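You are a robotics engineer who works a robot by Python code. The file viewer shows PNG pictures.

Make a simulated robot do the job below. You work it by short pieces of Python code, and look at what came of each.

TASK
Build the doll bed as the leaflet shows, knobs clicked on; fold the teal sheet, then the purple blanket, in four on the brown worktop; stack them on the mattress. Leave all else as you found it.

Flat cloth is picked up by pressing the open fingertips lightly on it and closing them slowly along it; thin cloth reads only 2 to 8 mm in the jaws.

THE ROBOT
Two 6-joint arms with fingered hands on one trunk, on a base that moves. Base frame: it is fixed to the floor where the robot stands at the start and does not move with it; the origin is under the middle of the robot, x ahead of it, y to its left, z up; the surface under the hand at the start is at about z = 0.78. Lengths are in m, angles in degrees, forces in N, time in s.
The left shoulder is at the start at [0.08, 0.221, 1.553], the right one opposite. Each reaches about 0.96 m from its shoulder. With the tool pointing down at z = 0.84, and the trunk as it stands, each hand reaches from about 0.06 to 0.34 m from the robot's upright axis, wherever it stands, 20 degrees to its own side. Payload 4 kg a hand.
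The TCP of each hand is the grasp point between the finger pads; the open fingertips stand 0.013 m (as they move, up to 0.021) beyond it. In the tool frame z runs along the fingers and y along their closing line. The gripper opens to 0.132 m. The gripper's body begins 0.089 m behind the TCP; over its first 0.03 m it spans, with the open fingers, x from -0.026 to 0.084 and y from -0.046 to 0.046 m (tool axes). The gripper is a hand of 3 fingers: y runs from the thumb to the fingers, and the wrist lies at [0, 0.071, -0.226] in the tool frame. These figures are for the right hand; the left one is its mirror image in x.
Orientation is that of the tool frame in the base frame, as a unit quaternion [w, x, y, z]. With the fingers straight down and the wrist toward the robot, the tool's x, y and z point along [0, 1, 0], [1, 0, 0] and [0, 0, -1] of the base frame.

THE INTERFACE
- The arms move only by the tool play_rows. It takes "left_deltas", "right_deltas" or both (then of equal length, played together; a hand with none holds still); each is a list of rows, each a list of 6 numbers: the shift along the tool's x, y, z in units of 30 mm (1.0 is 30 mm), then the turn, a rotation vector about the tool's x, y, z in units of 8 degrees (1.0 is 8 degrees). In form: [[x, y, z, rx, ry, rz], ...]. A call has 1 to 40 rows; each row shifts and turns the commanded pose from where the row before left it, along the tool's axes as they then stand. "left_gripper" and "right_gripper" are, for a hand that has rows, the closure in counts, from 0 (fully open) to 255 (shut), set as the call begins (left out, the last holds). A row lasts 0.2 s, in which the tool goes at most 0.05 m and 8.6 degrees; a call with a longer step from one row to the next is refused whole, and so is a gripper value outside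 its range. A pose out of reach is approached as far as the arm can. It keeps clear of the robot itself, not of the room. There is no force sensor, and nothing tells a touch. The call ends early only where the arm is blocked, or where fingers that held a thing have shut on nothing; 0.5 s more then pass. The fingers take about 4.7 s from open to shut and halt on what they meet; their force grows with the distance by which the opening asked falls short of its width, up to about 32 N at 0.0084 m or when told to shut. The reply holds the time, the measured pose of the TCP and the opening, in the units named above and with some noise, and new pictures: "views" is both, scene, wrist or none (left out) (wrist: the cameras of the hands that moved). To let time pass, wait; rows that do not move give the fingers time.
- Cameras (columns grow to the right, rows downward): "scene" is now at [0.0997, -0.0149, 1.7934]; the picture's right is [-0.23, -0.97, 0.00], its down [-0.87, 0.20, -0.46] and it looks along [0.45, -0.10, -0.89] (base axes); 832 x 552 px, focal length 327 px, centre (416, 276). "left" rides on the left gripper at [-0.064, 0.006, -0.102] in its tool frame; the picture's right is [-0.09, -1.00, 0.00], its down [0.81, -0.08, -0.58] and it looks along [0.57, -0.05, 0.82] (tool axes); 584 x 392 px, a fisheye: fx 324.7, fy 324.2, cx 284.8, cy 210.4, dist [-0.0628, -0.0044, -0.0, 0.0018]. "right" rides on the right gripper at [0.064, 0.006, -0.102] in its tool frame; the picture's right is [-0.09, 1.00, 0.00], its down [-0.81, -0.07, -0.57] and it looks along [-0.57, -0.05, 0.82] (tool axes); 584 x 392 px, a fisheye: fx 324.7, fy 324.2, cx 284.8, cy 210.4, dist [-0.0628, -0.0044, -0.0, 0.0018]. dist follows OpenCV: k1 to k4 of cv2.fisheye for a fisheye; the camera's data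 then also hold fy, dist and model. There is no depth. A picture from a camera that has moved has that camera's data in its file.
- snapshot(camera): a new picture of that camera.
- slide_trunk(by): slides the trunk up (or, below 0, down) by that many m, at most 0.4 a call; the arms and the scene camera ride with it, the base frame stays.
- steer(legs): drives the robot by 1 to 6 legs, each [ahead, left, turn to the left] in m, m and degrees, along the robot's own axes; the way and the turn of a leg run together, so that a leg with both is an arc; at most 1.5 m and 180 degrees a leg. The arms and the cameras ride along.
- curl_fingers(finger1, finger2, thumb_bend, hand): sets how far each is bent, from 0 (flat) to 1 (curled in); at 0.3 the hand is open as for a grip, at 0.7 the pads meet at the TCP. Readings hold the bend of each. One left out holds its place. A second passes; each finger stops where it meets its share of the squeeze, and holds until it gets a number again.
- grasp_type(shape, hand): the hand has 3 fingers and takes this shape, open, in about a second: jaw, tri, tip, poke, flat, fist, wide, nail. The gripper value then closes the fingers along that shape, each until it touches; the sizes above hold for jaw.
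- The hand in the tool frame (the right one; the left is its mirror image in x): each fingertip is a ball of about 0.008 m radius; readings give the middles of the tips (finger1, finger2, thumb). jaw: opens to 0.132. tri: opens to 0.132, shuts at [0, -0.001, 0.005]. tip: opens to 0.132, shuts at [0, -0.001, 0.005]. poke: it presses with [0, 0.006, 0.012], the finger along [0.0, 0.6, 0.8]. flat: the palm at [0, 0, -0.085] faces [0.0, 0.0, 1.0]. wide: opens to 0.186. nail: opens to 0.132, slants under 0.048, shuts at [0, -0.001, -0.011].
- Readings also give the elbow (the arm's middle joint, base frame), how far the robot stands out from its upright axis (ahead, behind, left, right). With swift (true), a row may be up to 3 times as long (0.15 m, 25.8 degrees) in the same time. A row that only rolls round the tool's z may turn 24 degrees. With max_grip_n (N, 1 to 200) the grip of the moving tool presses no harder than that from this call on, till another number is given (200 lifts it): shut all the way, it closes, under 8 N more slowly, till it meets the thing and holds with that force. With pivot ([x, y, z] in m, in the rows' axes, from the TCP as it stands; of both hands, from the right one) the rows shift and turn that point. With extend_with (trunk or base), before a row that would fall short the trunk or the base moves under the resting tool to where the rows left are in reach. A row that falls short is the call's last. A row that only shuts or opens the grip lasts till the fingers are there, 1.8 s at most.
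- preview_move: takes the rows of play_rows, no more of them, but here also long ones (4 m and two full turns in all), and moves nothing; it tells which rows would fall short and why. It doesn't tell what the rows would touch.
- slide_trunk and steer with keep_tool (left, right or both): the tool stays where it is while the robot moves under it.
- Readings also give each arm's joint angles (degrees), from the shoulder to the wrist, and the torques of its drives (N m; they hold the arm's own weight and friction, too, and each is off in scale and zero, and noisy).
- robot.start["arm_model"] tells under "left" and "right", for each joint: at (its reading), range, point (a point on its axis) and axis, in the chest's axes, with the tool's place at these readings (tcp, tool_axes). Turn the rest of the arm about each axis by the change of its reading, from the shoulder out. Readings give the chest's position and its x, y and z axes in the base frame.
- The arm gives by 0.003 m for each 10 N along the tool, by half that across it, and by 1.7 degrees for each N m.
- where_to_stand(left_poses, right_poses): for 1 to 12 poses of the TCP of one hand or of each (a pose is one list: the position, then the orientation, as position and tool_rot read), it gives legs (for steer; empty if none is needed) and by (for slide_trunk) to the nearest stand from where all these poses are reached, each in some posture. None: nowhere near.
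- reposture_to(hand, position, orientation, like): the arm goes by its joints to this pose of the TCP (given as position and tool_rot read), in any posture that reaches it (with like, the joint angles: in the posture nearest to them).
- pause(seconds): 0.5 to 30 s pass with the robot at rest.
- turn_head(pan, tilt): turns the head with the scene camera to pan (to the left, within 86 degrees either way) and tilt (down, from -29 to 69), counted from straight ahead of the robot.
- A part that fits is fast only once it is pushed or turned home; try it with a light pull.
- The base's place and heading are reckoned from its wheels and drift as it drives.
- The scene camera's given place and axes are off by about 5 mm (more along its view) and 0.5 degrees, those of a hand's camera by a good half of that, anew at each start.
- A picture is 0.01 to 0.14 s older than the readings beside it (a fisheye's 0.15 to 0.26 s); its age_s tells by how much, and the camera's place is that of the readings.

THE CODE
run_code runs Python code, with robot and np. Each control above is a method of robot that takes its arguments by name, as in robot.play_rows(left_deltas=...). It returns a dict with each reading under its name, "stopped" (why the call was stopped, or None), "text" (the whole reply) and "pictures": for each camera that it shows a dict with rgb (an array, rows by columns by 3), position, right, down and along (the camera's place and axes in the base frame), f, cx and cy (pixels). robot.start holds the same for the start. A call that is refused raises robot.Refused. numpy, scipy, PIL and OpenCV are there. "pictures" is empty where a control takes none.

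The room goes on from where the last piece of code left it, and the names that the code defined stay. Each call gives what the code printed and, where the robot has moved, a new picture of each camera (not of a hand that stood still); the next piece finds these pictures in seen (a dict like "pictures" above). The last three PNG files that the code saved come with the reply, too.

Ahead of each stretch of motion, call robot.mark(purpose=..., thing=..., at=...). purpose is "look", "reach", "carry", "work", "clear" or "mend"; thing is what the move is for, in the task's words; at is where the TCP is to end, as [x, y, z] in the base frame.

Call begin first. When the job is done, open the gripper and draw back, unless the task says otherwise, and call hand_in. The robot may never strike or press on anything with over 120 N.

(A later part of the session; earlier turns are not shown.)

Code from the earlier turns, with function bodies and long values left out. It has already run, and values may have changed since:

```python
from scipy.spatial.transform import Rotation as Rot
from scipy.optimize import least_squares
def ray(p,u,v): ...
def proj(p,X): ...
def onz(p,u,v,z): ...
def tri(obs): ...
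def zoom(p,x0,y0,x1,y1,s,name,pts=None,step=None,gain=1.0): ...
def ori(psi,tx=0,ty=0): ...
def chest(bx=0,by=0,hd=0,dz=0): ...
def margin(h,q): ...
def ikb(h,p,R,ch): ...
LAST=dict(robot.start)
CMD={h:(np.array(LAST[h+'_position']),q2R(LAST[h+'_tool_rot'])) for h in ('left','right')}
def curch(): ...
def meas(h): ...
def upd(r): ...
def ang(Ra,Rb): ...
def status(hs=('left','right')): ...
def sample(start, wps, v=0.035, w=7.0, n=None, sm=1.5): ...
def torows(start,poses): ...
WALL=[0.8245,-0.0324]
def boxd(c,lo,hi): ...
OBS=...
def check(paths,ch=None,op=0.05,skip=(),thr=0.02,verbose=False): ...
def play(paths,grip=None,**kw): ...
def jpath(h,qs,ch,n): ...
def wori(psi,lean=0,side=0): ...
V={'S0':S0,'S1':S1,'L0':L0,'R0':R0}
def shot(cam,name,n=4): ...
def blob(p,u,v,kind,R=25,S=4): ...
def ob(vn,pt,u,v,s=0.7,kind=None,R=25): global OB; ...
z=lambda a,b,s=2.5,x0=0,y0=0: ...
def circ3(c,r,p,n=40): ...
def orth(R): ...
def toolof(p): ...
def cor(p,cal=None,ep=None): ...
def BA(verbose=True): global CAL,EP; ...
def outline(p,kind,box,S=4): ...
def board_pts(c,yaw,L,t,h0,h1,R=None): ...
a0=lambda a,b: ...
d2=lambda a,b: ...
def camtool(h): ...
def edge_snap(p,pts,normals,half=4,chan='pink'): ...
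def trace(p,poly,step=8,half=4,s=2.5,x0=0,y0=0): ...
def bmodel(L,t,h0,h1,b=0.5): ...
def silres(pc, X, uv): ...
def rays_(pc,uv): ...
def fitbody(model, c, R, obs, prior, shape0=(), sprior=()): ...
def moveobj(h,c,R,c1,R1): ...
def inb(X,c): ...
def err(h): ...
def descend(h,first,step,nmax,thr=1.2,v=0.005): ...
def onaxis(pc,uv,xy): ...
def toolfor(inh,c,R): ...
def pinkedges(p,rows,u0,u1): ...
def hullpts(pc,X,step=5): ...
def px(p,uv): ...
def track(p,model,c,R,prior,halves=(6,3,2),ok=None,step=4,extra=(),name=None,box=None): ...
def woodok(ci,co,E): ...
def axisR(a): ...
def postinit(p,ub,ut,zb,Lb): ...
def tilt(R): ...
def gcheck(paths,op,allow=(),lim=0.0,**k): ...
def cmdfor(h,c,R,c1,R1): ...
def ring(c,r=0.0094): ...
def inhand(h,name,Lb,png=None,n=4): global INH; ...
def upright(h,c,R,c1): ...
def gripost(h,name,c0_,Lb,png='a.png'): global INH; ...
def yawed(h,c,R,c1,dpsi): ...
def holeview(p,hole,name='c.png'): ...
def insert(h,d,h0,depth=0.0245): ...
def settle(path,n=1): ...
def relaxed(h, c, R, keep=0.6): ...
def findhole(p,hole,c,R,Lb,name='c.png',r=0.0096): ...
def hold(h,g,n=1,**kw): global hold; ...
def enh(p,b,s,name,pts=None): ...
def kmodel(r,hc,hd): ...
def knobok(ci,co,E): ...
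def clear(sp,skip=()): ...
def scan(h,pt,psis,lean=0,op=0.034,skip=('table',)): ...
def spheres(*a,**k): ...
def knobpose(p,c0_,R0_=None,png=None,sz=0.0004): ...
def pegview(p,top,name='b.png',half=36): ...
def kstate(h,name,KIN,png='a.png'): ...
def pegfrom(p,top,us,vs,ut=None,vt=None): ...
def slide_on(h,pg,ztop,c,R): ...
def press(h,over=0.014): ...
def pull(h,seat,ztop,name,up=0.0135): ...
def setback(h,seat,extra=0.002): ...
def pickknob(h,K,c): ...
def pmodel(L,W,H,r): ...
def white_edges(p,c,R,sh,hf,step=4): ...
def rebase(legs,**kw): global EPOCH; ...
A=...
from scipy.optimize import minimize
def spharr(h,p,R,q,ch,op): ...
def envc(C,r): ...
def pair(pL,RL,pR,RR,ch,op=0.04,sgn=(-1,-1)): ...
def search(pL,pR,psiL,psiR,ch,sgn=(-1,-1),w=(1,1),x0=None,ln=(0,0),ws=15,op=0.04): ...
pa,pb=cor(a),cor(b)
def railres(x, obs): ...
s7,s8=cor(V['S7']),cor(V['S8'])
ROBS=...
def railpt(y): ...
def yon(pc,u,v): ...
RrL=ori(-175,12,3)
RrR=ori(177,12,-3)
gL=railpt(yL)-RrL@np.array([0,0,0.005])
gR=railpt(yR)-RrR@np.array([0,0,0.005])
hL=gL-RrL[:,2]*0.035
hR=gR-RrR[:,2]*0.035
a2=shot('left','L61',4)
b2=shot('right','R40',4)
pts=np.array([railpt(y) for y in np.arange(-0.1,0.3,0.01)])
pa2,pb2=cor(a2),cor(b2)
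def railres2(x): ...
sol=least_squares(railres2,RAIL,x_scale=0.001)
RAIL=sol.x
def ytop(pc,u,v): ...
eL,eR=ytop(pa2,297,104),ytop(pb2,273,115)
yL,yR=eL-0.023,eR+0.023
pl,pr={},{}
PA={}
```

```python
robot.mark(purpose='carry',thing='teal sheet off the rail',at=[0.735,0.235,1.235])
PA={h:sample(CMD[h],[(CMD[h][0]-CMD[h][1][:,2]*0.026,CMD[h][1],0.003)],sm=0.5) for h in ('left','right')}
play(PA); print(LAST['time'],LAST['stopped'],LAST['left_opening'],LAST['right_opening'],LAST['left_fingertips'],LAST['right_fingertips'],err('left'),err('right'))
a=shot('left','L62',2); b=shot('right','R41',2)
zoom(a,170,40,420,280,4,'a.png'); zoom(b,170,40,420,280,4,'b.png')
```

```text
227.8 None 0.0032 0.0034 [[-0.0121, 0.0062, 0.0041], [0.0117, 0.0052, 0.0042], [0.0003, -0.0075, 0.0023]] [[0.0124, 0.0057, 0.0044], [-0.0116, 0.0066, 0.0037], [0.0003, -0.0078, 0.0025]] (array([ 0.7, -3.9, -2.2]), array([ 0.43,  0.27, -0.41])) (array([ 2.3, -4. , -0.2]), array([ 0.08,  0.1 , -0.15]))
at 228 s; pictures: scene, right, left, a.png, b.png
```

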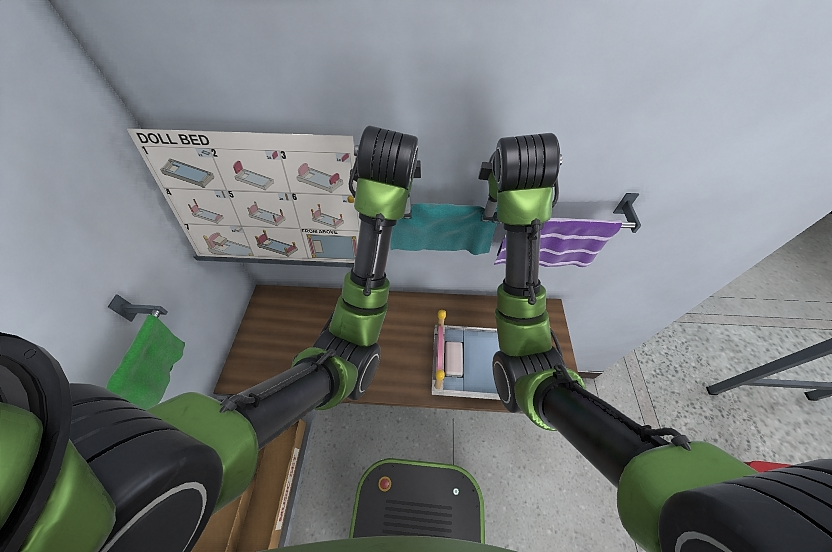

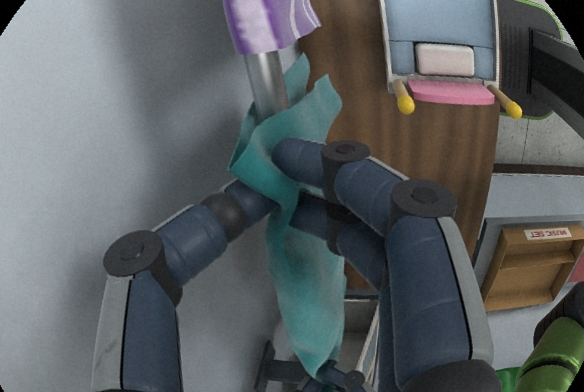

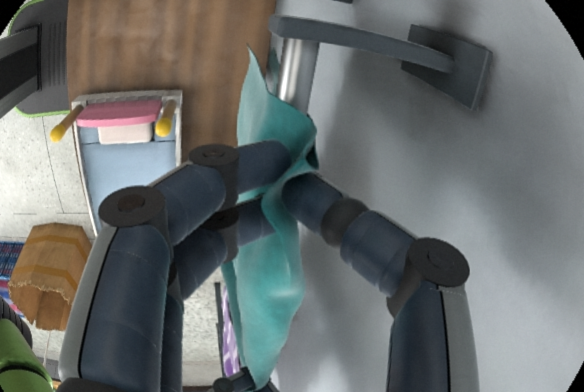

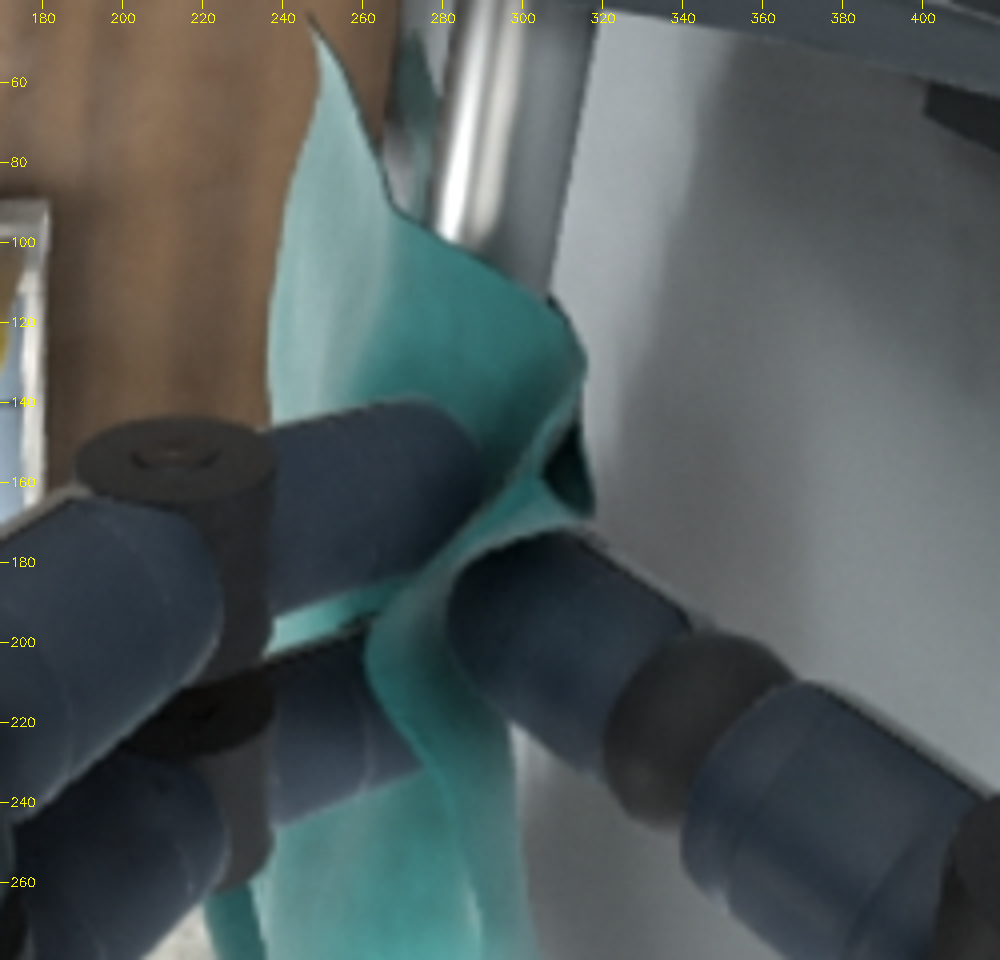

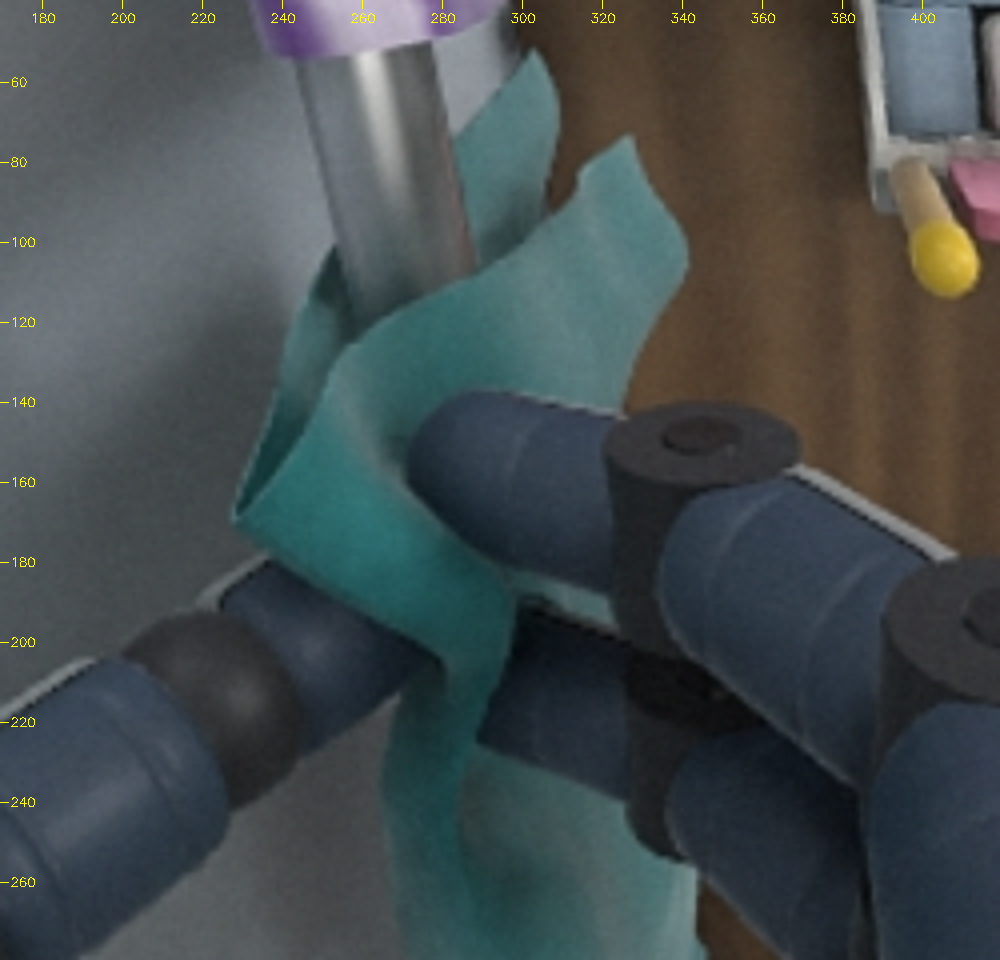

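```python
PIN_=np.array([0,0,0.004])
def pin(h): return camtool(h)[0]+camtool(h)[1]@PIN_
DS=np.linalg.norm(pin('left')-pin('right')); print(DS,pin('left'),pin('right'))
OBS.pop('teal',None); ENVSKIP=()
def pairpts(M,phi,d): 
    v=np.array([-np.sin(np.radians(phi)),np.cos(np.radians(phi)),0])*d/2; return np.array(M)+v,np.array(M)-v
def srch2(M,phi,d,ch,x0,ln=(0,0),op=0.005,wl=0.15,wt=0.3,ws=20,stick=0.002,mm=5):
    a,b=pairpts(M,phi,d); x0=np.array(x0,float)
    def f(x,show=False):
        RL,RR=ori(*x[:3]),ori(*x[3:]); m,hh,en=pair(a-RL@PIN_,RL,b-RR@PIN_,RR,ch,op=op)
        c=((x[0]+180-phi)/ws)**2+((x[3]-180-phi)/ws)**2+((x[1]-ln[0])**2+(x[4]-ln[1])**2)/36*wl+(x[2]**2+x[5]**2)/100*wt+stick*((x-x0)**2).sum()
        pen=max(0,mm+1-m)**2/2+(max(0,0.018-hh)*500)**2+(max(0,0.012-en)*500)**2
        if show: return round(float(c),1),round(float(pen),1),np.round(x).astype(int).tolist(),round(m),round(float(hh),3),round(float(en),3)
        return c+pen
    x=x0
    for k in range(2):
        x=minimize(f,x,method='Nelder-Mead',options=dict(maxfev=300,initial_simplex=x+np.vstack([np.zeros(6),np.diag([10,5,7,-8,5,-7])*(1-1.5*k)]))).x
    print(M,phi,f(x,True)); return x
ch=curch(); x=[-175,12,3,177,12,-3]
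for M,phi,ln in (((0.665,0.142,1.295),2,(15,15)),((0.585,0.145,1.28),5,(15,15)),((0.54,0.19,1.20),40,(5,10)),((0.52,0.22,1.12),70,(0,5))):
    x=srch2(M,phi,DS,ch,x,ln)
ch=chest(0.12,0.147,0,-0.20)
for M,phi,ln in (((0.52,0.22,1.0),70,(0,0)),((0.55,0.22,0.94),85,(0,0)),((0.565,0.30,0.86),90,(-10,-10)),((0.57,0.37,0.805),92,(-15,-15)),((0.57,0.42,0.80),92,(-15,-15))):
    x=srch2(M,phi,DS,ch,x,ln)
```

```text
0.18681862588875156 [0.7368 0.2347 1.2238] [0.744  0.048  1.2237]
(0.665, 0.142, 1.295) 2 (0.8, 0.0, [-173, 16, 8, 176, 16, -9], 6, 0.118, 0.085)
(0.585, 0.145, 1.28) 5 (2.0, 6.0, [-164, 20, 1, 166, 19, -4], 3, 0.018, 0.139)
(0.54, 0.19, 1.2) 40 (8.1, 0.3, [-146, 31, -10, 192, 12, -10], 5, 0.03, 0.103)
(0.52, 0.22, 1.12) 70 (15.0, 0.7, [-146, 34, 2, 200, 7, -10], 5, 0.074, 0.076)
(0.52, 0.22, 1.0) 70 (14.4, 0.8, [-146, 34, 2, 202, 0, -12], 5, 0.088, 0.075)
(0.55, 0.22, 0.94) 85 (16.9, 0.1, [-131, 11, 14, 200, -2, -10], 6, 0.063, 0.049)
(0.565, 0.3, 0.86) 90 (13.6, 0.0, [-109, -3, 6, 207, 2, -6], 6, 0.018, 0.012)
(0.57, 0.37, 0.805) 92 (10.3, 0.0, [-98, -14, 8, 215, -2, 4], 6, 0.018, 0.012)
(0.57, 0.42, 0.8) 92 (7.3, 0.0, [-91, -18, 9, 224, -8, 13], 6, 0.018, 0.012)
at 228 s; pictures: none, as the robot has not moved
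```

```python
from scipy.interpolate import PchipInterpolator
def params(R):
    s=least_squares(lambda x:Rot.from_matrix(ori(*x).T@R).as_rotvec(),[np.degrees(np.arctan2(R[1,1],R[0,1])),0,0]); return s.x
def curkey(xref):
    a=CMD['left'][0]+CMD['left'][1]@PIN_; b=CMD['right'][0]+CMD['right'][1]@PIN_
    x=np.r_[params(CMD['left'][1]),params(CMD['right'][1])]
    for i in (0,3): x[i]+=360*np.round((xref[i]-x[i])/360)
    v=a-b; return np.r_[(a+b)/2,np.degrees(np.arctan2(-v[0],v[1])),np.linalg.norm(v[:2]),v[2],x]
def twopath(keys,v=0.025,w=6.0,ease=2):
    # key: M(3),phi,d,dz,left(psi,lean,ty),right(psi,lean,ty); the first is the present pose
    K=np.array(keys,float); dT=[]
    for a,b in zip(K[:-1],K[1:]):
        pa_,pb_=np.array(pairpts(a[:3],a[3],a[4])),np.array(pairpts(b[:3],b[3],b[4]))
        dT.append(max(np.linalg.norm(pa_-pb_,axis=1).max()/v,np.linalg.norm(a[6:9]-b[6:9])/w,np.linalg.norm(a[9:]-b[9:])/w,0.3))
    T=np.r_[0,np.cumsum(dT)]; F=PchipInterpolator(T,K); N=int(np.ceil(T[-1]+ease)); sp=np.minimum(1,np.minimum(np.arange(1,N+1),np.arange(N,0,-1))/(ease+1)); ts=np.cumsum(sp)/sp.sum()*T[-1]
    out={'left':[],'right':[]}
    for t_ in ts:
        k=F(t_); a,b=pairpts(k[:3],k[3],k[4]); a=a+[0,0,k[5]/2]; b=b-[0,0,k[5]/2]
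        for h,p_,x in (('left',a,k[6:9]),('right',b,k[9:])): R_=ori(*x); out[h].append((p_-R_@PIN_,R_))
    return out
def key(M,phi,d,x,dz=0): return np.r_[M,phi,d,dz,x]
def pcheck(PA,ch=None,op=0.005):
    ch=ch or curch(); r=np.array([pair(l[0],l[1],r_[0],r_[1],ch,op=op) for l,r_ in zip(PA['left'],PA['right'])]); print(len(r),'rows; margin %.1f @%d, hand-hand %.3f @%d, room %.3f @%d'%tuple(x for j in range(3) for x in (r[:,j].min(),r[:,j].argmin()))); return r
ch=curch(); k0=curkey([-175,0,0,177,0,0]); print(k0); D0=k0[4]-0.002
x1=srch2((0.69,0.147,1.315),2,D0,ch,k0[6:],(18,18)); x2=srch2((0.625,0.155,1.305),8,D0,ch,x1,(18,18)); x3=srch2((0.58,0.19,1.22),35,D0,ch,x2,(10,10)); x4=srch2((0.555,0.205,1.10),70,D0,ch,x3,(5,5))
PA=twopath([k0,key((0.725,0.146,1.265),2,D0,(k0[6:]+x1)/2),key((0.69,0.147,1.315),2,D0,x1),key((0.625,0.155,1.305),8,D0,x2),key((0.58,0.19,1.22),35,D0,x3),key((0.555,0.205,1.10),70,D0,x4)],v=0.022)
r=pcheck(PA); print(np.round(r,3))
```

```text
[   0.7389    0.1453    1.2249    1.7147    0.1866    0.0021 -175.       12.        3.      177.       12.       -3.    ]
(0.69, 0.147, 1.315) 2 (0.9, 0.0, [-173, 17, 8, 175, 15, -9], 6, 0.115, 0.067)
(0.625, 0.155, 1.305) 8 (1.8, 0.2, [-158, 23, 5, 182, 19, -12], 5, 0.085, 0.12)
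(0.58, 0.19, 1.22) 35 (3.9, 0.1, [-146, 25, -7, 193, 11, -14], 6, 0.056, 0.08)
(0.555, 0.205, 1.1) 70 (11.1, 0.2, [-139, 18, 6, 196, 6, -10], 5, 0.062, 0.047)
22 rows; margin 2.9 @18, hand-hand 0.054 @15, room 0.011 @0
[[4.539 0.085 0.011]
 [4.847 0.091 0.026]
 [5.23  0.098 0.044]
 [5.432 0.106 0.051]
 [5.578 0.112 0.063]
 [5.557 0.115 0.069]
 [5.09  0.109 0.083]
 [5.152 0.097 0.102]
 [5.418 0.087 0.119]
 [4.709 0.079 0.122]
 [4.301 0.072 0.116]
 [4.391 0.066 0.106]
 [4.839 0.062 0.096]
 [5.381 0.059 0.088]
 [5.47  0.055 0.078]
 [4.669 0.054 0.067]
 [3.791 0.054 0.056]
 [3.105 0.057 0.048]
 [2.91  0.061 0.045]
 [3.549 0.062 0.044]
 [4.625 0.062 0.048]
 [5.401 0.062 0.047]]
at 228 s; pictures: none, as the robot has not moved
```

```python
robot.mark(purpose='carry',thing='teal sheet to the worktop',at=[0.48,0.42,0.80])
play({h:settle(v,1) for h,v in PA.items()}); status()
a=shot('left','L63',2); b=shot('right','R42',2); s=shot('scene','S10',3)
zoom(s,280,170,580,440,3.6,'c.png')
```

```text
t 233.3 stopped None chest [0.1214, 0.1477, 1.4732]
  left [0.4668 0.2333 1.1025] err mm [-0.2 -2.8 -1.3] rot err [ 0.57  0.17 -0.09] open 0.0032 q [-54.9, -10.1, 0.0, 141.1, -65.7, -110.1, -120.4] tq [0.0, 5.06, 0.14, 5.73, -0.35, 0.46, -0.05]
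  right [0.6426 0.1707 1.1059] err mm [ 1.  -1.9  2. ] rot err [ 0.37 -0.12 -0.17] open 0.0036 q [-26.1, 13.8, 0.0, 118.4, 1.0, -85.2, -166.6] tq [0.38, 13.39, -0.01, 4.74, -0.18, 1.09, 0.01]
at 234 s; pictures: scene, right, left, c.png
```

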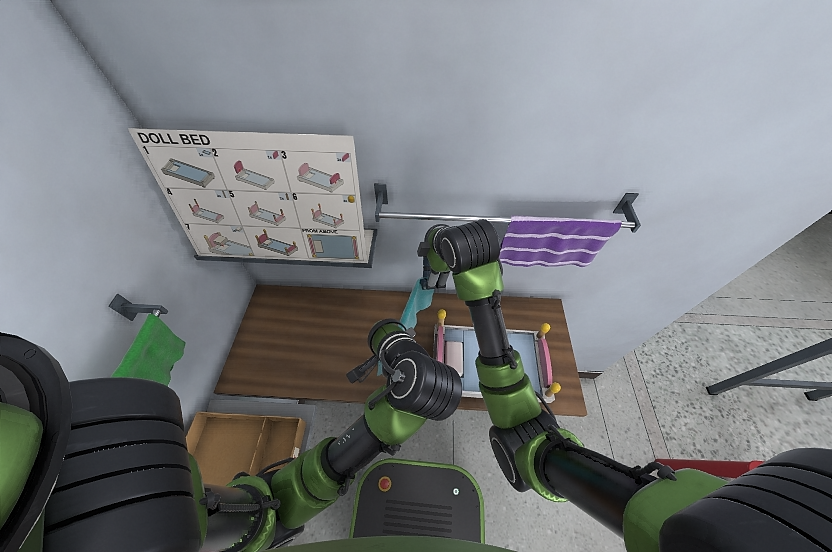

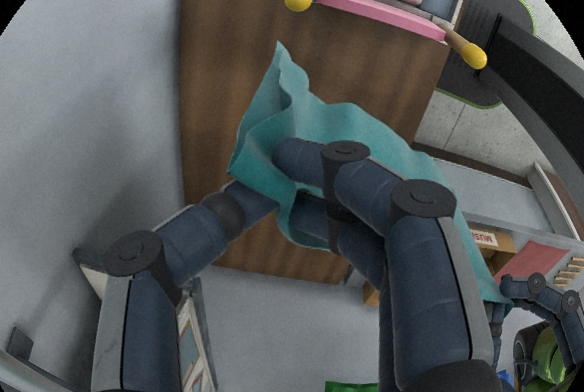

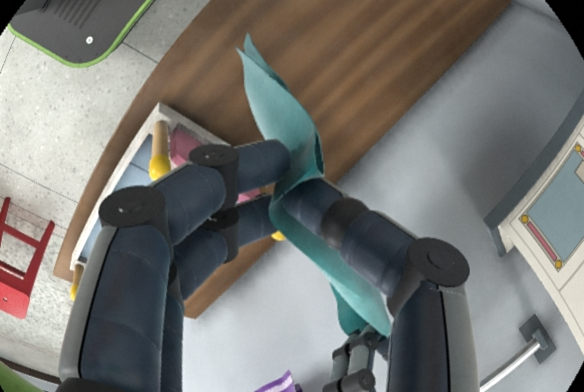

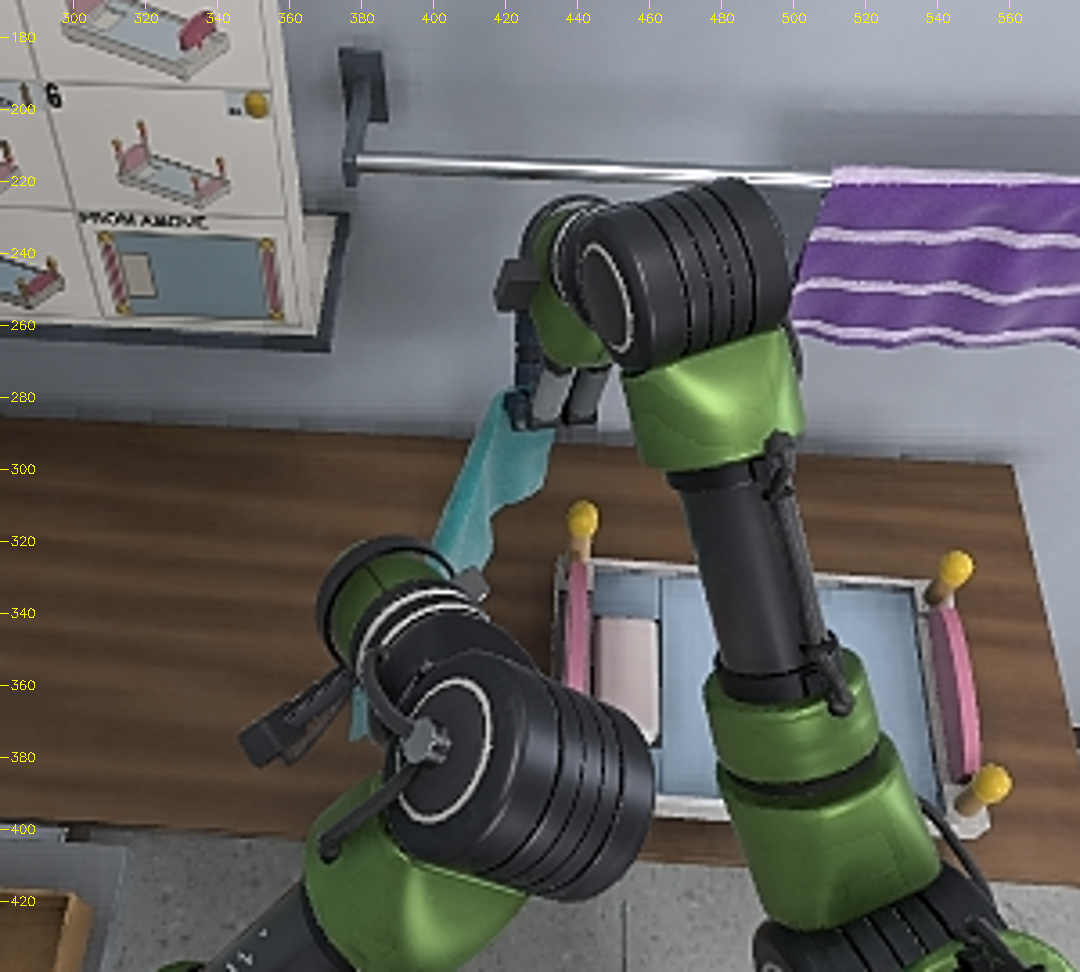

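```python
def retrunk(by,**kw):
    off={h:(CMD[h][0]-camtool(h)[0],CMD[h][1]@camtool(h)[1].T) for h in CMD}
    r=upd(robot.slide_trunk(by=by,**kw))
    for h in CMD:
        t,R=camtool(h); CMD[h]=(t+off[h][0],off[h][1]@R)
    print(r['stopped'],LAST['chest position']); return r
k0=curkey(x4); x5=srch2((0.565,0.225,1.075),86,D0,ch,x4,(0,0))
PA=twopath([k0,key((0.565,0.225,1.075),86,D0,x5)],v=0.022,ease=1); pcheck(PA)
ch2=chest(0.12,0.147,0,-0.20)
x6=srch2((0.568,0.27,0.912),90,D0,ch2,x5,(-3,-3)); x7=srch2((0.568,0.335,0.85),92,D0,ch2,x6,(-10,-10)); x8=srch2((0.568,0.39,0.808),92,D0,ch2,x7,(-15,-15)); x9=srch2((0.566,0.42,0.798),92,D0,ch2,x8,(-15,-15),op=0.03)
LAYK=[key((0.568,0.27,0.912),90,D0,x6),key((0.568,0.335,0.85),92,D0,x7),key((0.568,0.39,0.808),92,D0,x8),key((0.566,0.42,0.798),92,D0,x9)]
PB=twopath([key((0.565,0.225,0.955),86,D0,x5)]+LAYK,v=0.018); r=pcheck(PB,ch2)
check(PB,ch=ch2,op=0.005)
```

```text
(0.565, 0.225, 1.075) 86 (15.8, 0.2, [-129, 9, 15, 200, 1, -10], 5, 0.059, 0.019)
4 rows; margin 5.1 @1, hand-hand 0.059 @3, room 0.019 @3
(0.568, 0.27, 0.912) 90 (14.0, 0.1, [-115, 0, 15, 204, -1, -9], 6, 0.045, 0.012)
(0.568, 0.335, 0.85) 92 (11.8, 0.0, [-102, -9, 12, 211, 4, 2], 6, 0.018, 0.012)
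(0.568, 0.39, 0.808) 92 (9.1, 0.0, [-97, -14, 10, 217, -4, 7], 6, 0.018, 0.012)
(0.566, 0.42, 0.798) 92 (7.0, 0.0, [-94, -16, 8, 223, -9, 11], 6, 0.018, 0.012)
17 rows; margin 4.4 @2, hand-hand 0.016 @11, room -0.002 @7
left 17 rows; joint margin (np.float64(4.4), 2, array([ -42.,  -15.,    0.,  140.,  -50., -111.,  -99.])) max step 5 | near: {'table': (0.007, 'tip', 16)}
right 17 rows; joint margin (np.float64(4.7), 15, array([ -51.,   49.,    0.,   29.,  -17.,  -48., -167.])) max step 12 | near: {'table': (0.008, 'tip', 16), 'shelf': (-0.002, 'flange', 7)}
hand-hand (0.024, 11, 'wrist', 'arm')
at 234 s; pictures: none, as the robot has not moved
```

```python
x6=srch2((0.56,0.27,0.912),90,D0,ch2,x5,(-3,-3)); x6b=srch2((0.556,0.303,0.879),91,D0,ch2,x6,(-6,-6)); x7=srch2((0.558,0.335,0.85),92,D0,ch2,x6b,(-10,-10))
LAYK=[key((0.56,0.27,0.912),90,D0,x6),key((0.556,0.303,0.879),91,D0,x6b),key((0.558,0.335,0.85),92,D0,x7),key((0.565,0.39,0.808),92,D0,x8),key((0.566,0.42,0.798),92,D0,x9)]
PB=twopath([key((0.565,0.225,0.955),86,D0,x5)]+LAYK,v=0.018); r=pcheck(PB,ch2)
assert r[:,2].min()>0.004 and r[:,0].min()>2.5 and r[:,1].min()>0.01
play(PA); retrunk(-0.12)
k0=curkey(x5); print(k0)
PB=twopath([k0]+LAYK,v=0.018); r=pcheck(PB)
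assert r[:,2].min()>0.004 and r[:,0].min()>2.0 and r[:,1].min()>0.01
play({h:settle(v,1) for h,v in PB.items()}); status()
a=shot('left','L64',2); b=shot('right','R43',2); s=shot('scene','S11',3)
zoom(s,230,230,500,450,4,'c.png')
```

```text
(0.56, 0.27, 0.912) 90 (13.9, 0.1, [-115, -1, 15, 204, -1, -9], 6, 0.05, 0.012)
(0.556, 0.303, 0.879) 91 (11.7, 0.1, [-105, -6, 12, 208, 2, -1], 6, 0.022, 0.012)
(0.558, 0.335, 0.85) 92 (10.4, 0.0, [-97, -11, 10, 211, 0, 1], 6, 0.018, 0.012)
17 rows; margin 4.7 @2, hand-hand 0.017 @15, room 0.002 @5
Traceback (most recent call last):
  File "code142", line 4, in <module>
    assert r[:,2].min()>0.004 and r[:,0].min()>2.5 and r[:,1].min()>0.01
           ^^^^^^^^^^^^^^^^^^^^^^^^^^^^^^^^^^^^^^^^^^^^^^^^^^^^^^^^^^^^^
AssertionError
at 234 s; pictures: none, as the robot has not moved
```

```python
zoom(V['L60'],360,0,520,120,6,'a.png'); zoom(V['S8'],345,220,390,275,16,'b.png'); zoom(V['S7'],285,215,330,270,16,'c.png')
```

```text
at 234 s; pictures: a.png, b.png, c.png
```

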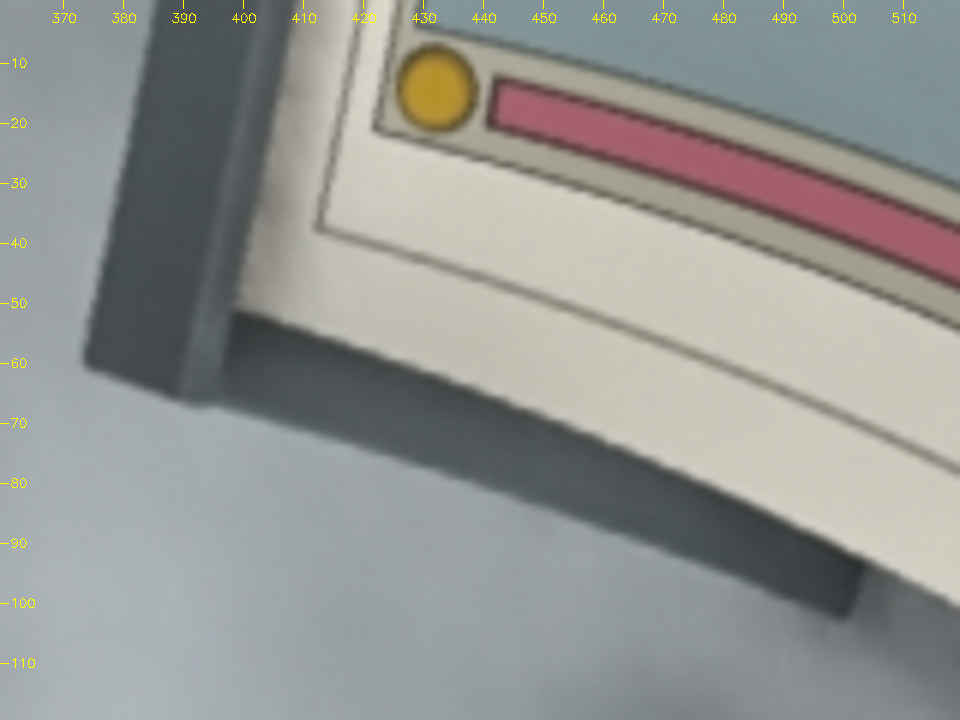

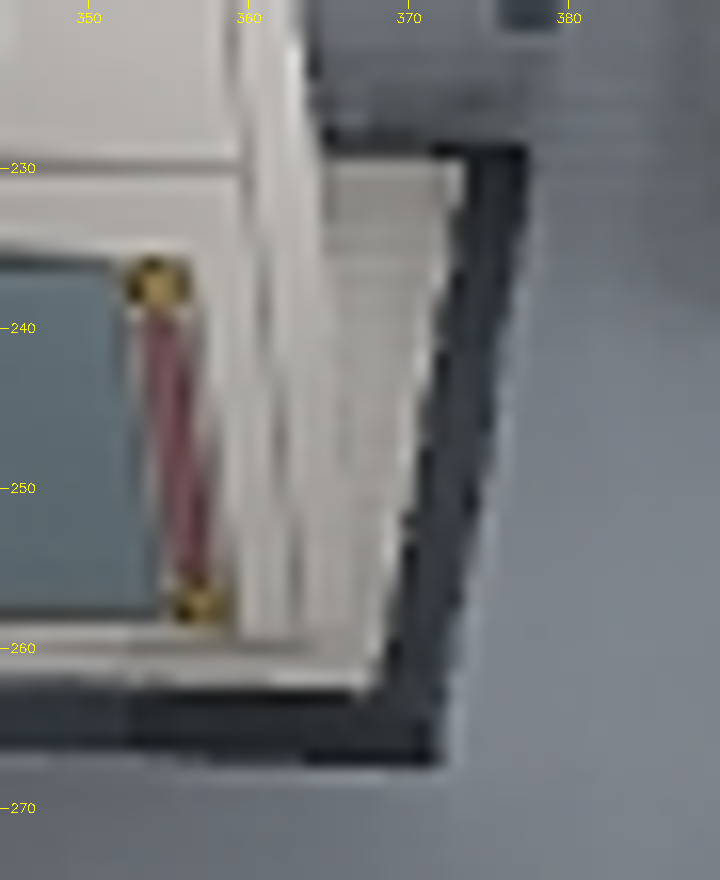

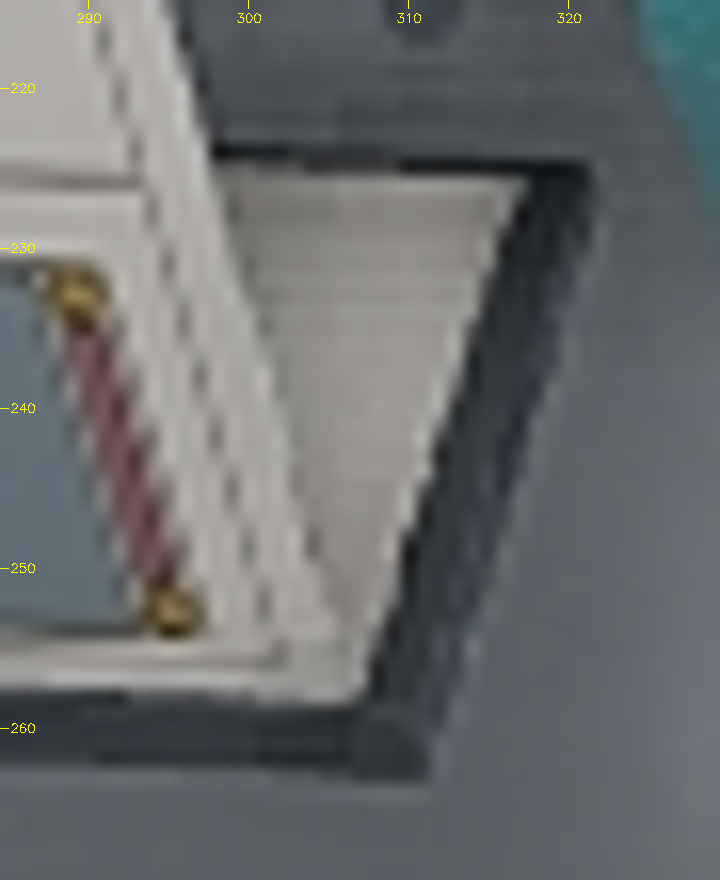

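```python
X,r_=tri([(cor(V['L60']),373.3,60.3),(s8,372,267.5),(s7,311.3,263.4)]); print(X,r_,X[0]-(WALL[0]+WALL[1]*X[1]))
X2,r_=tri([(cor(V['L60']),500.5,102.5),(s8,377.5,228.5),(s7,321.5,224.7)]); print(X2,r_,X2[0]-(WALL[0]+WALL[1]*X2[1]))
u0=X[0]-(WALL[0]+WALL[1]*X[1])
OBS['shelf']=([u0-0.002,X[1]-0.002,X[2]-0.002],[0,0.78,X[2]+0.022]); print(OBS['shelf'])
r=pcheck(PB,ch2)
```

```text
[0.6851 0.3104 1.0703] [array([1.1, 1.6]), array([-0.7,  0.4]), array([ 0.4, -0.1])] -0.12113591212450947
[0.8097 0.3156 1.0765] [array([0.1, 0.5]), array([-0.4,  0.1]), array([0.3, 0. ])] 0.0036036799085055193
([np.float64(-0.12313591212450947), np.float64(0.3083522050357345), np.float64(1.0683299888829303)], [0, 0.78, np.float64(1.0923299888829303)])
17 rows; margin 4.7 @2, hand-hand 0.017 @15, room 0.025 @4
at 234 s; pictures: none, as the robot has not moved
```

```python
play(PA); retrunk(-0.12)
k0=curkey(x5); print(k0)
PB=twopath([k0]+LAYK,v=0.018); r=pcheck(PB)
assert r[:,2].min()>0.004 and r[:,0].min()>2.0 and r[:,1].min()>0.01
play({h:settle(v,1) for h,v in PB.items()}); status()
a=shot('left','L64',2); b=shot('right','R43',2); s=shot('scene','S11',3)
zoom(s,230,230,500,450,4,'c.png')
```

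```text
None [0.1219, 0.1478, 1.3529]
[   0.5648    0.2251    0.9559   85.9691    0.185     0.0005 -128.8946    9.1058   14.9174  200.1363    0.6388   -9.7193]
17 rows; margin -51.3 @16, hand-hand -0.050 @16, room -0.050 @16
Traceback (most recent call last):
  File "code145", line 4, in <module>
    assert r[:,2].min()>0.004 and r[:,0].min()>2.0 and r[:,1].min()>0.01
           ^^^^^^^^^^^^^^^^^^^^^^^^^^^^^^^^^^^^^^^^^^^^^^^^^^^^^^^^^^^^^
AssertionError
at 237 s; pictures: scene, right, left
```

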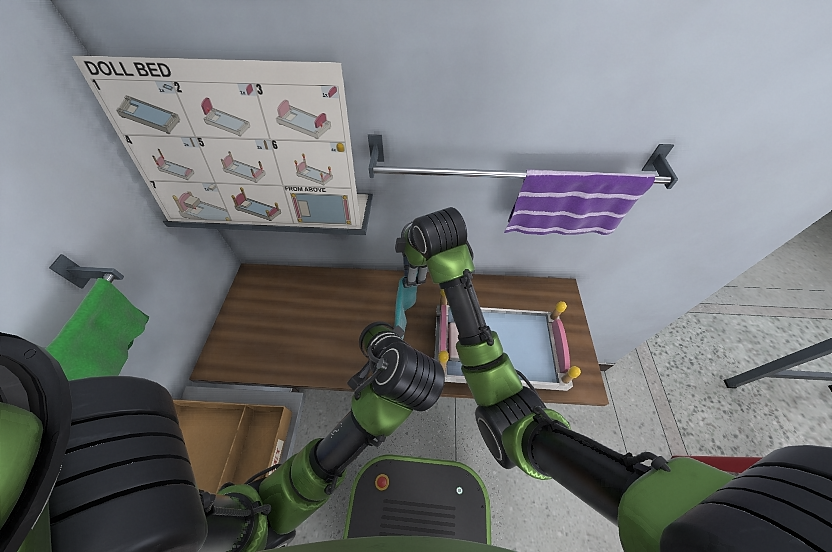

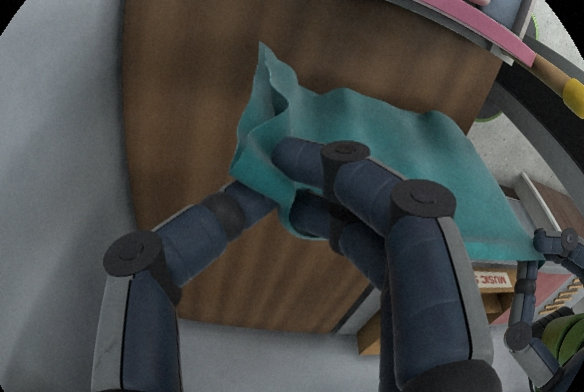

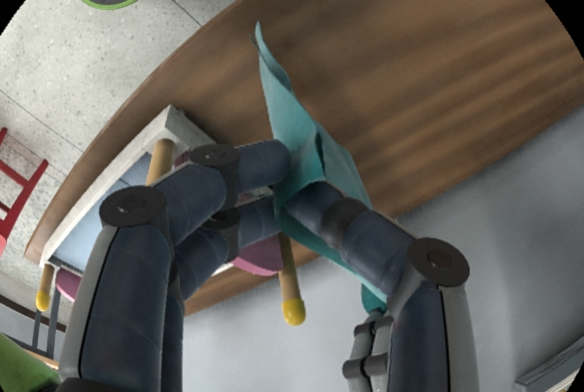

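```python
s=shot('scene','S11',4)
zoom(V['S8'],260,385,340,470,12,'a.png',gain=1.3); zoom(s,250,375,330,460,12,'b.png',gain=1.3); zoom(V['S7'],210,385,290,470,12,'c.png',gain=1.3)
```

```text
at 237 s; pictures: a.png, b.png, c.png
```

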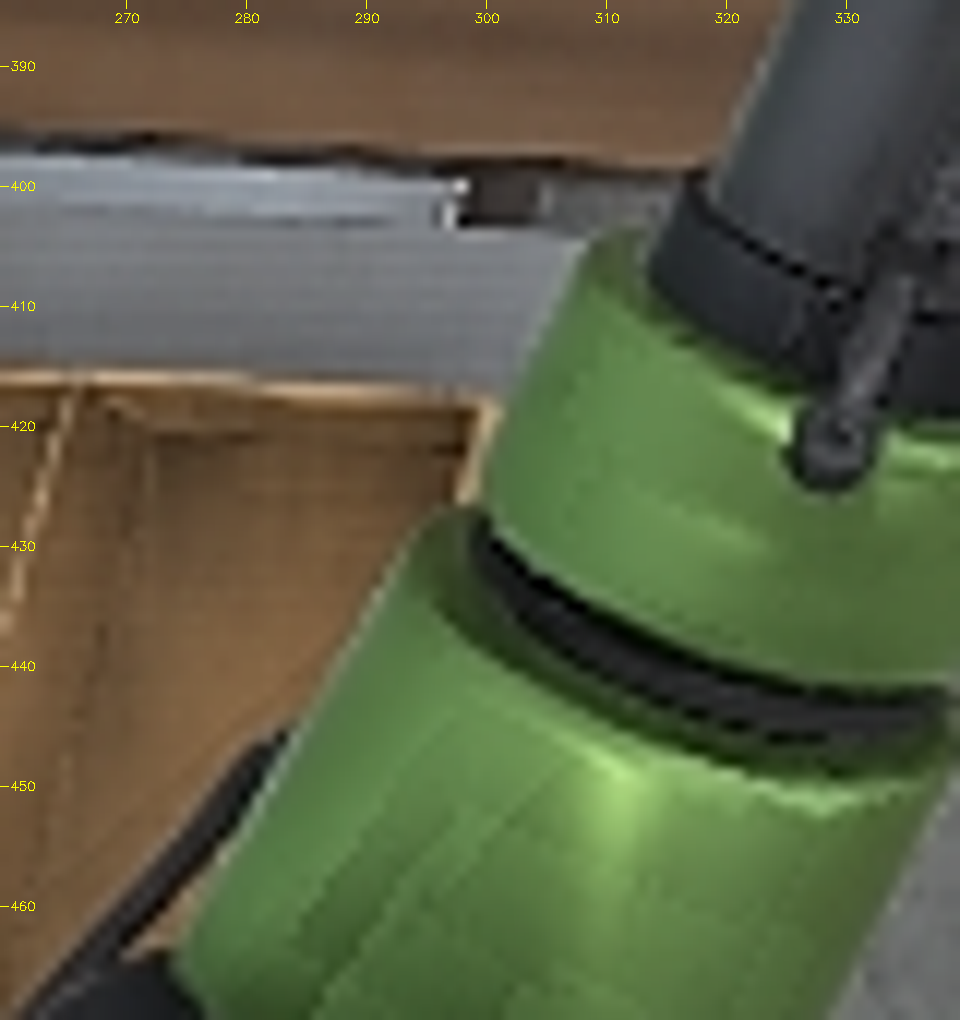

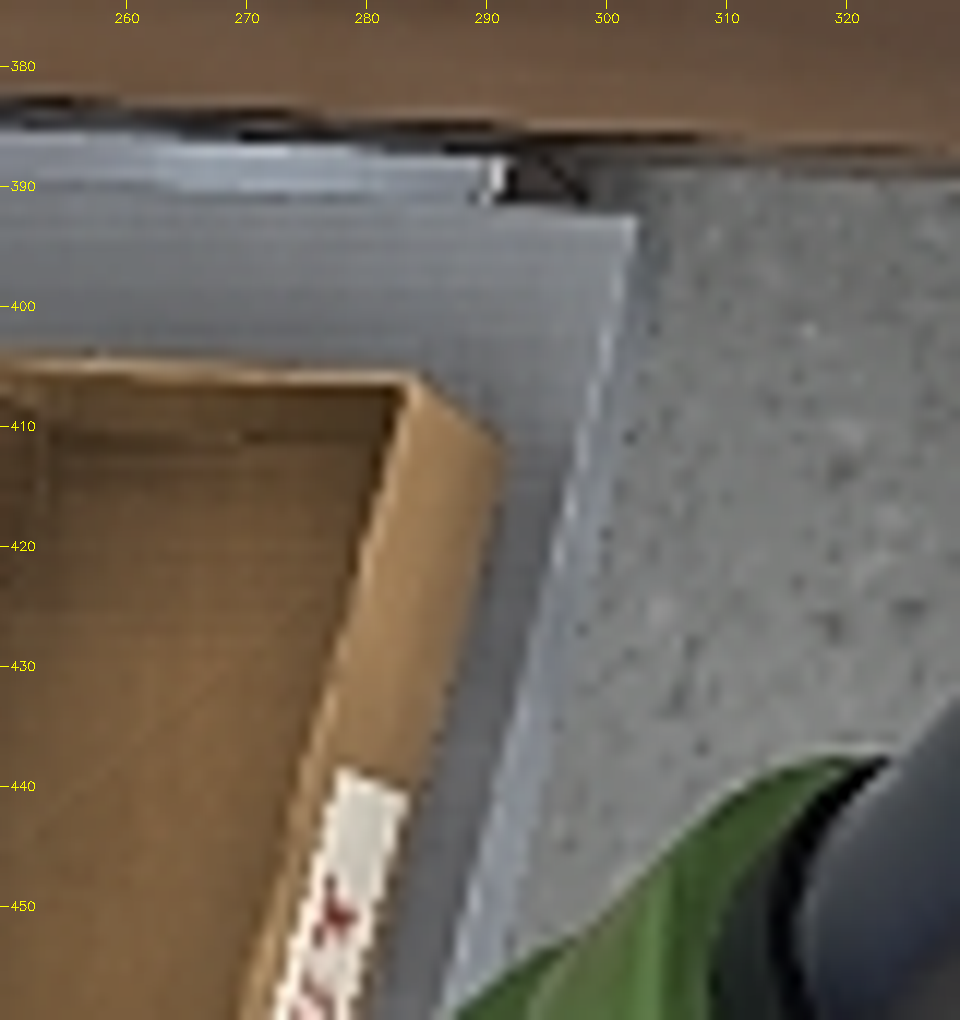

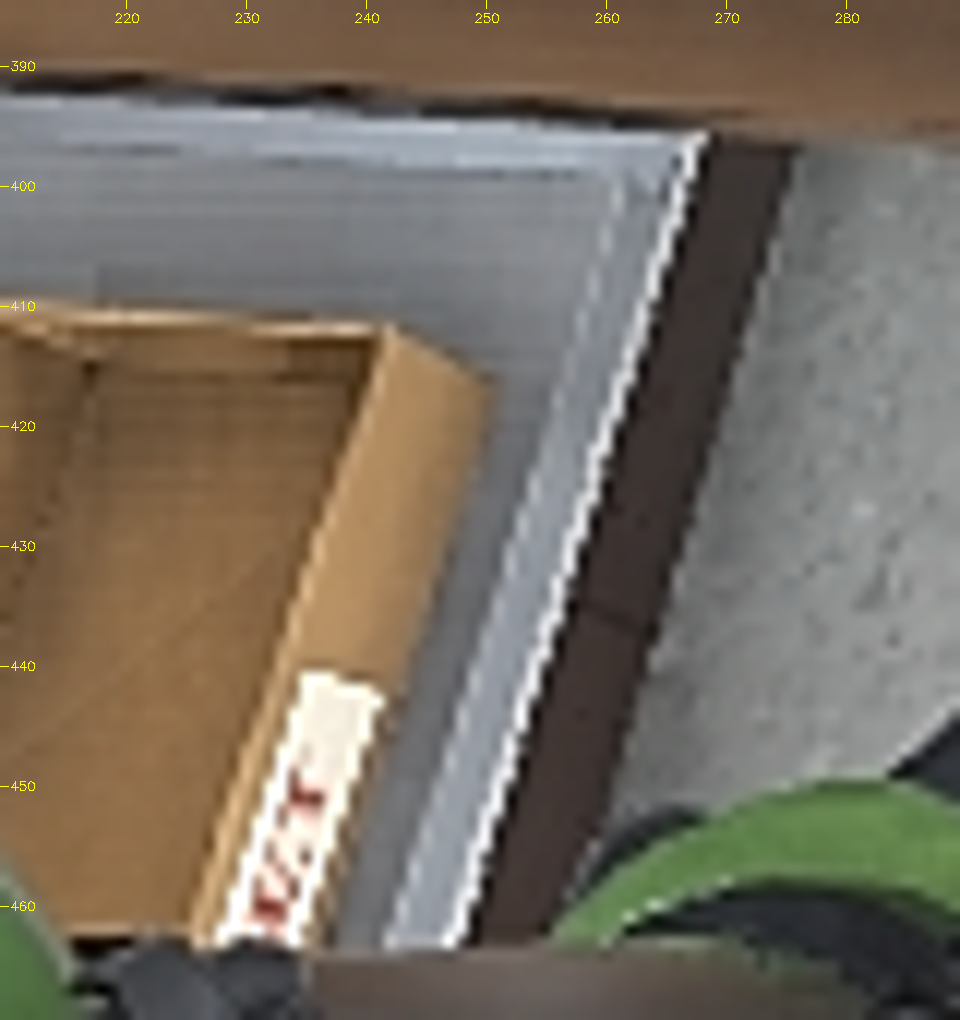

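```python
s11=cor(V['S11'])
print('side shelf corner',tri([(s11,302.3,392.5),(s7,261.5,399.3)]),'box top',tri([(s11,283.5,405.8),(s7,242,411.5)]))
print('column',[onz(cor(V['L56']),u,v,0.27) for u,v in ((92,31),(89,112))])
x9=srch2((0.566,0.405,0.799),92,D0,curch(),x8,(-15,-15),op=0.03)
LAYK[3]=key((0.565,0.38,0.812),92,D0,(x7*0.2+x8*0.8)); LAYK[4]=key((0.566,0.405,0.799),92,D0,x9)
PB=twopath([k0]+LAYK,v=0.018); r=pcheck(PB)
assert r[:,2].min()>0.004 and r[:,0].min()>2.0 and r[:,1].min()>0.01
play({h:settle(v,1) for h,v in PB.items()}); status()
a=shot('left','L64',2); b=shot('right','R43',2); s=shot('scene','S12',3)
zoom(s,230,230,500,450,4,'c.png')
```

```text
side shelf corner (array([0.4134, 0.4462, 0.8014]), [array([-0. , -0.1]), array([0. , 0.1])]) box top (array([0.3703, 0.4615, 0.8495]), [array([-0. , -0.1]), array([-0. ,  0.1])])
column [array([0.0568, 0.2703, 0.27  ]), array([0.0602, 0.0247, 0.27  ])]
(0.566, 0.405, 0.799) 92 (7.3, 0.0, [-91, -14, 6, 220, -11, 9], 6, 0.018, 0.015)
16 rows; margin 4.4 @14, hand-hand 0.015 @14, room 0.015 @15
t 242.1 stopped None chest [0.1216, 0.1491, 1.3533]
  left [0.4741 0.4008 0.8023] err mm [ 0.7 -2.  -0.6] rot err [ 0.65  0.23 -0.2 ] open 0.0027 q [3.9, -19.5, 0.0, 124.4, -25.9, -96.6, -97.6] tq [-0.3, 3.75, 0.78, 6.69, -0.25, 0.2, -0.13]
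  right [0.66   0.4075 0.8043] err mm [ 1.6 -1.7  1.4] rot err [ 0.31  0.03 -0.25] open 0.0036 q [-49.5, 51.4, 0.0, 26.1, -14.4, -50.4, -167.9] tq [0.23, 24.87, -0.01, 5.35, -0.3, 0.52, -0.08]
at 242 s; pictures: scene, right, left, c.png
```

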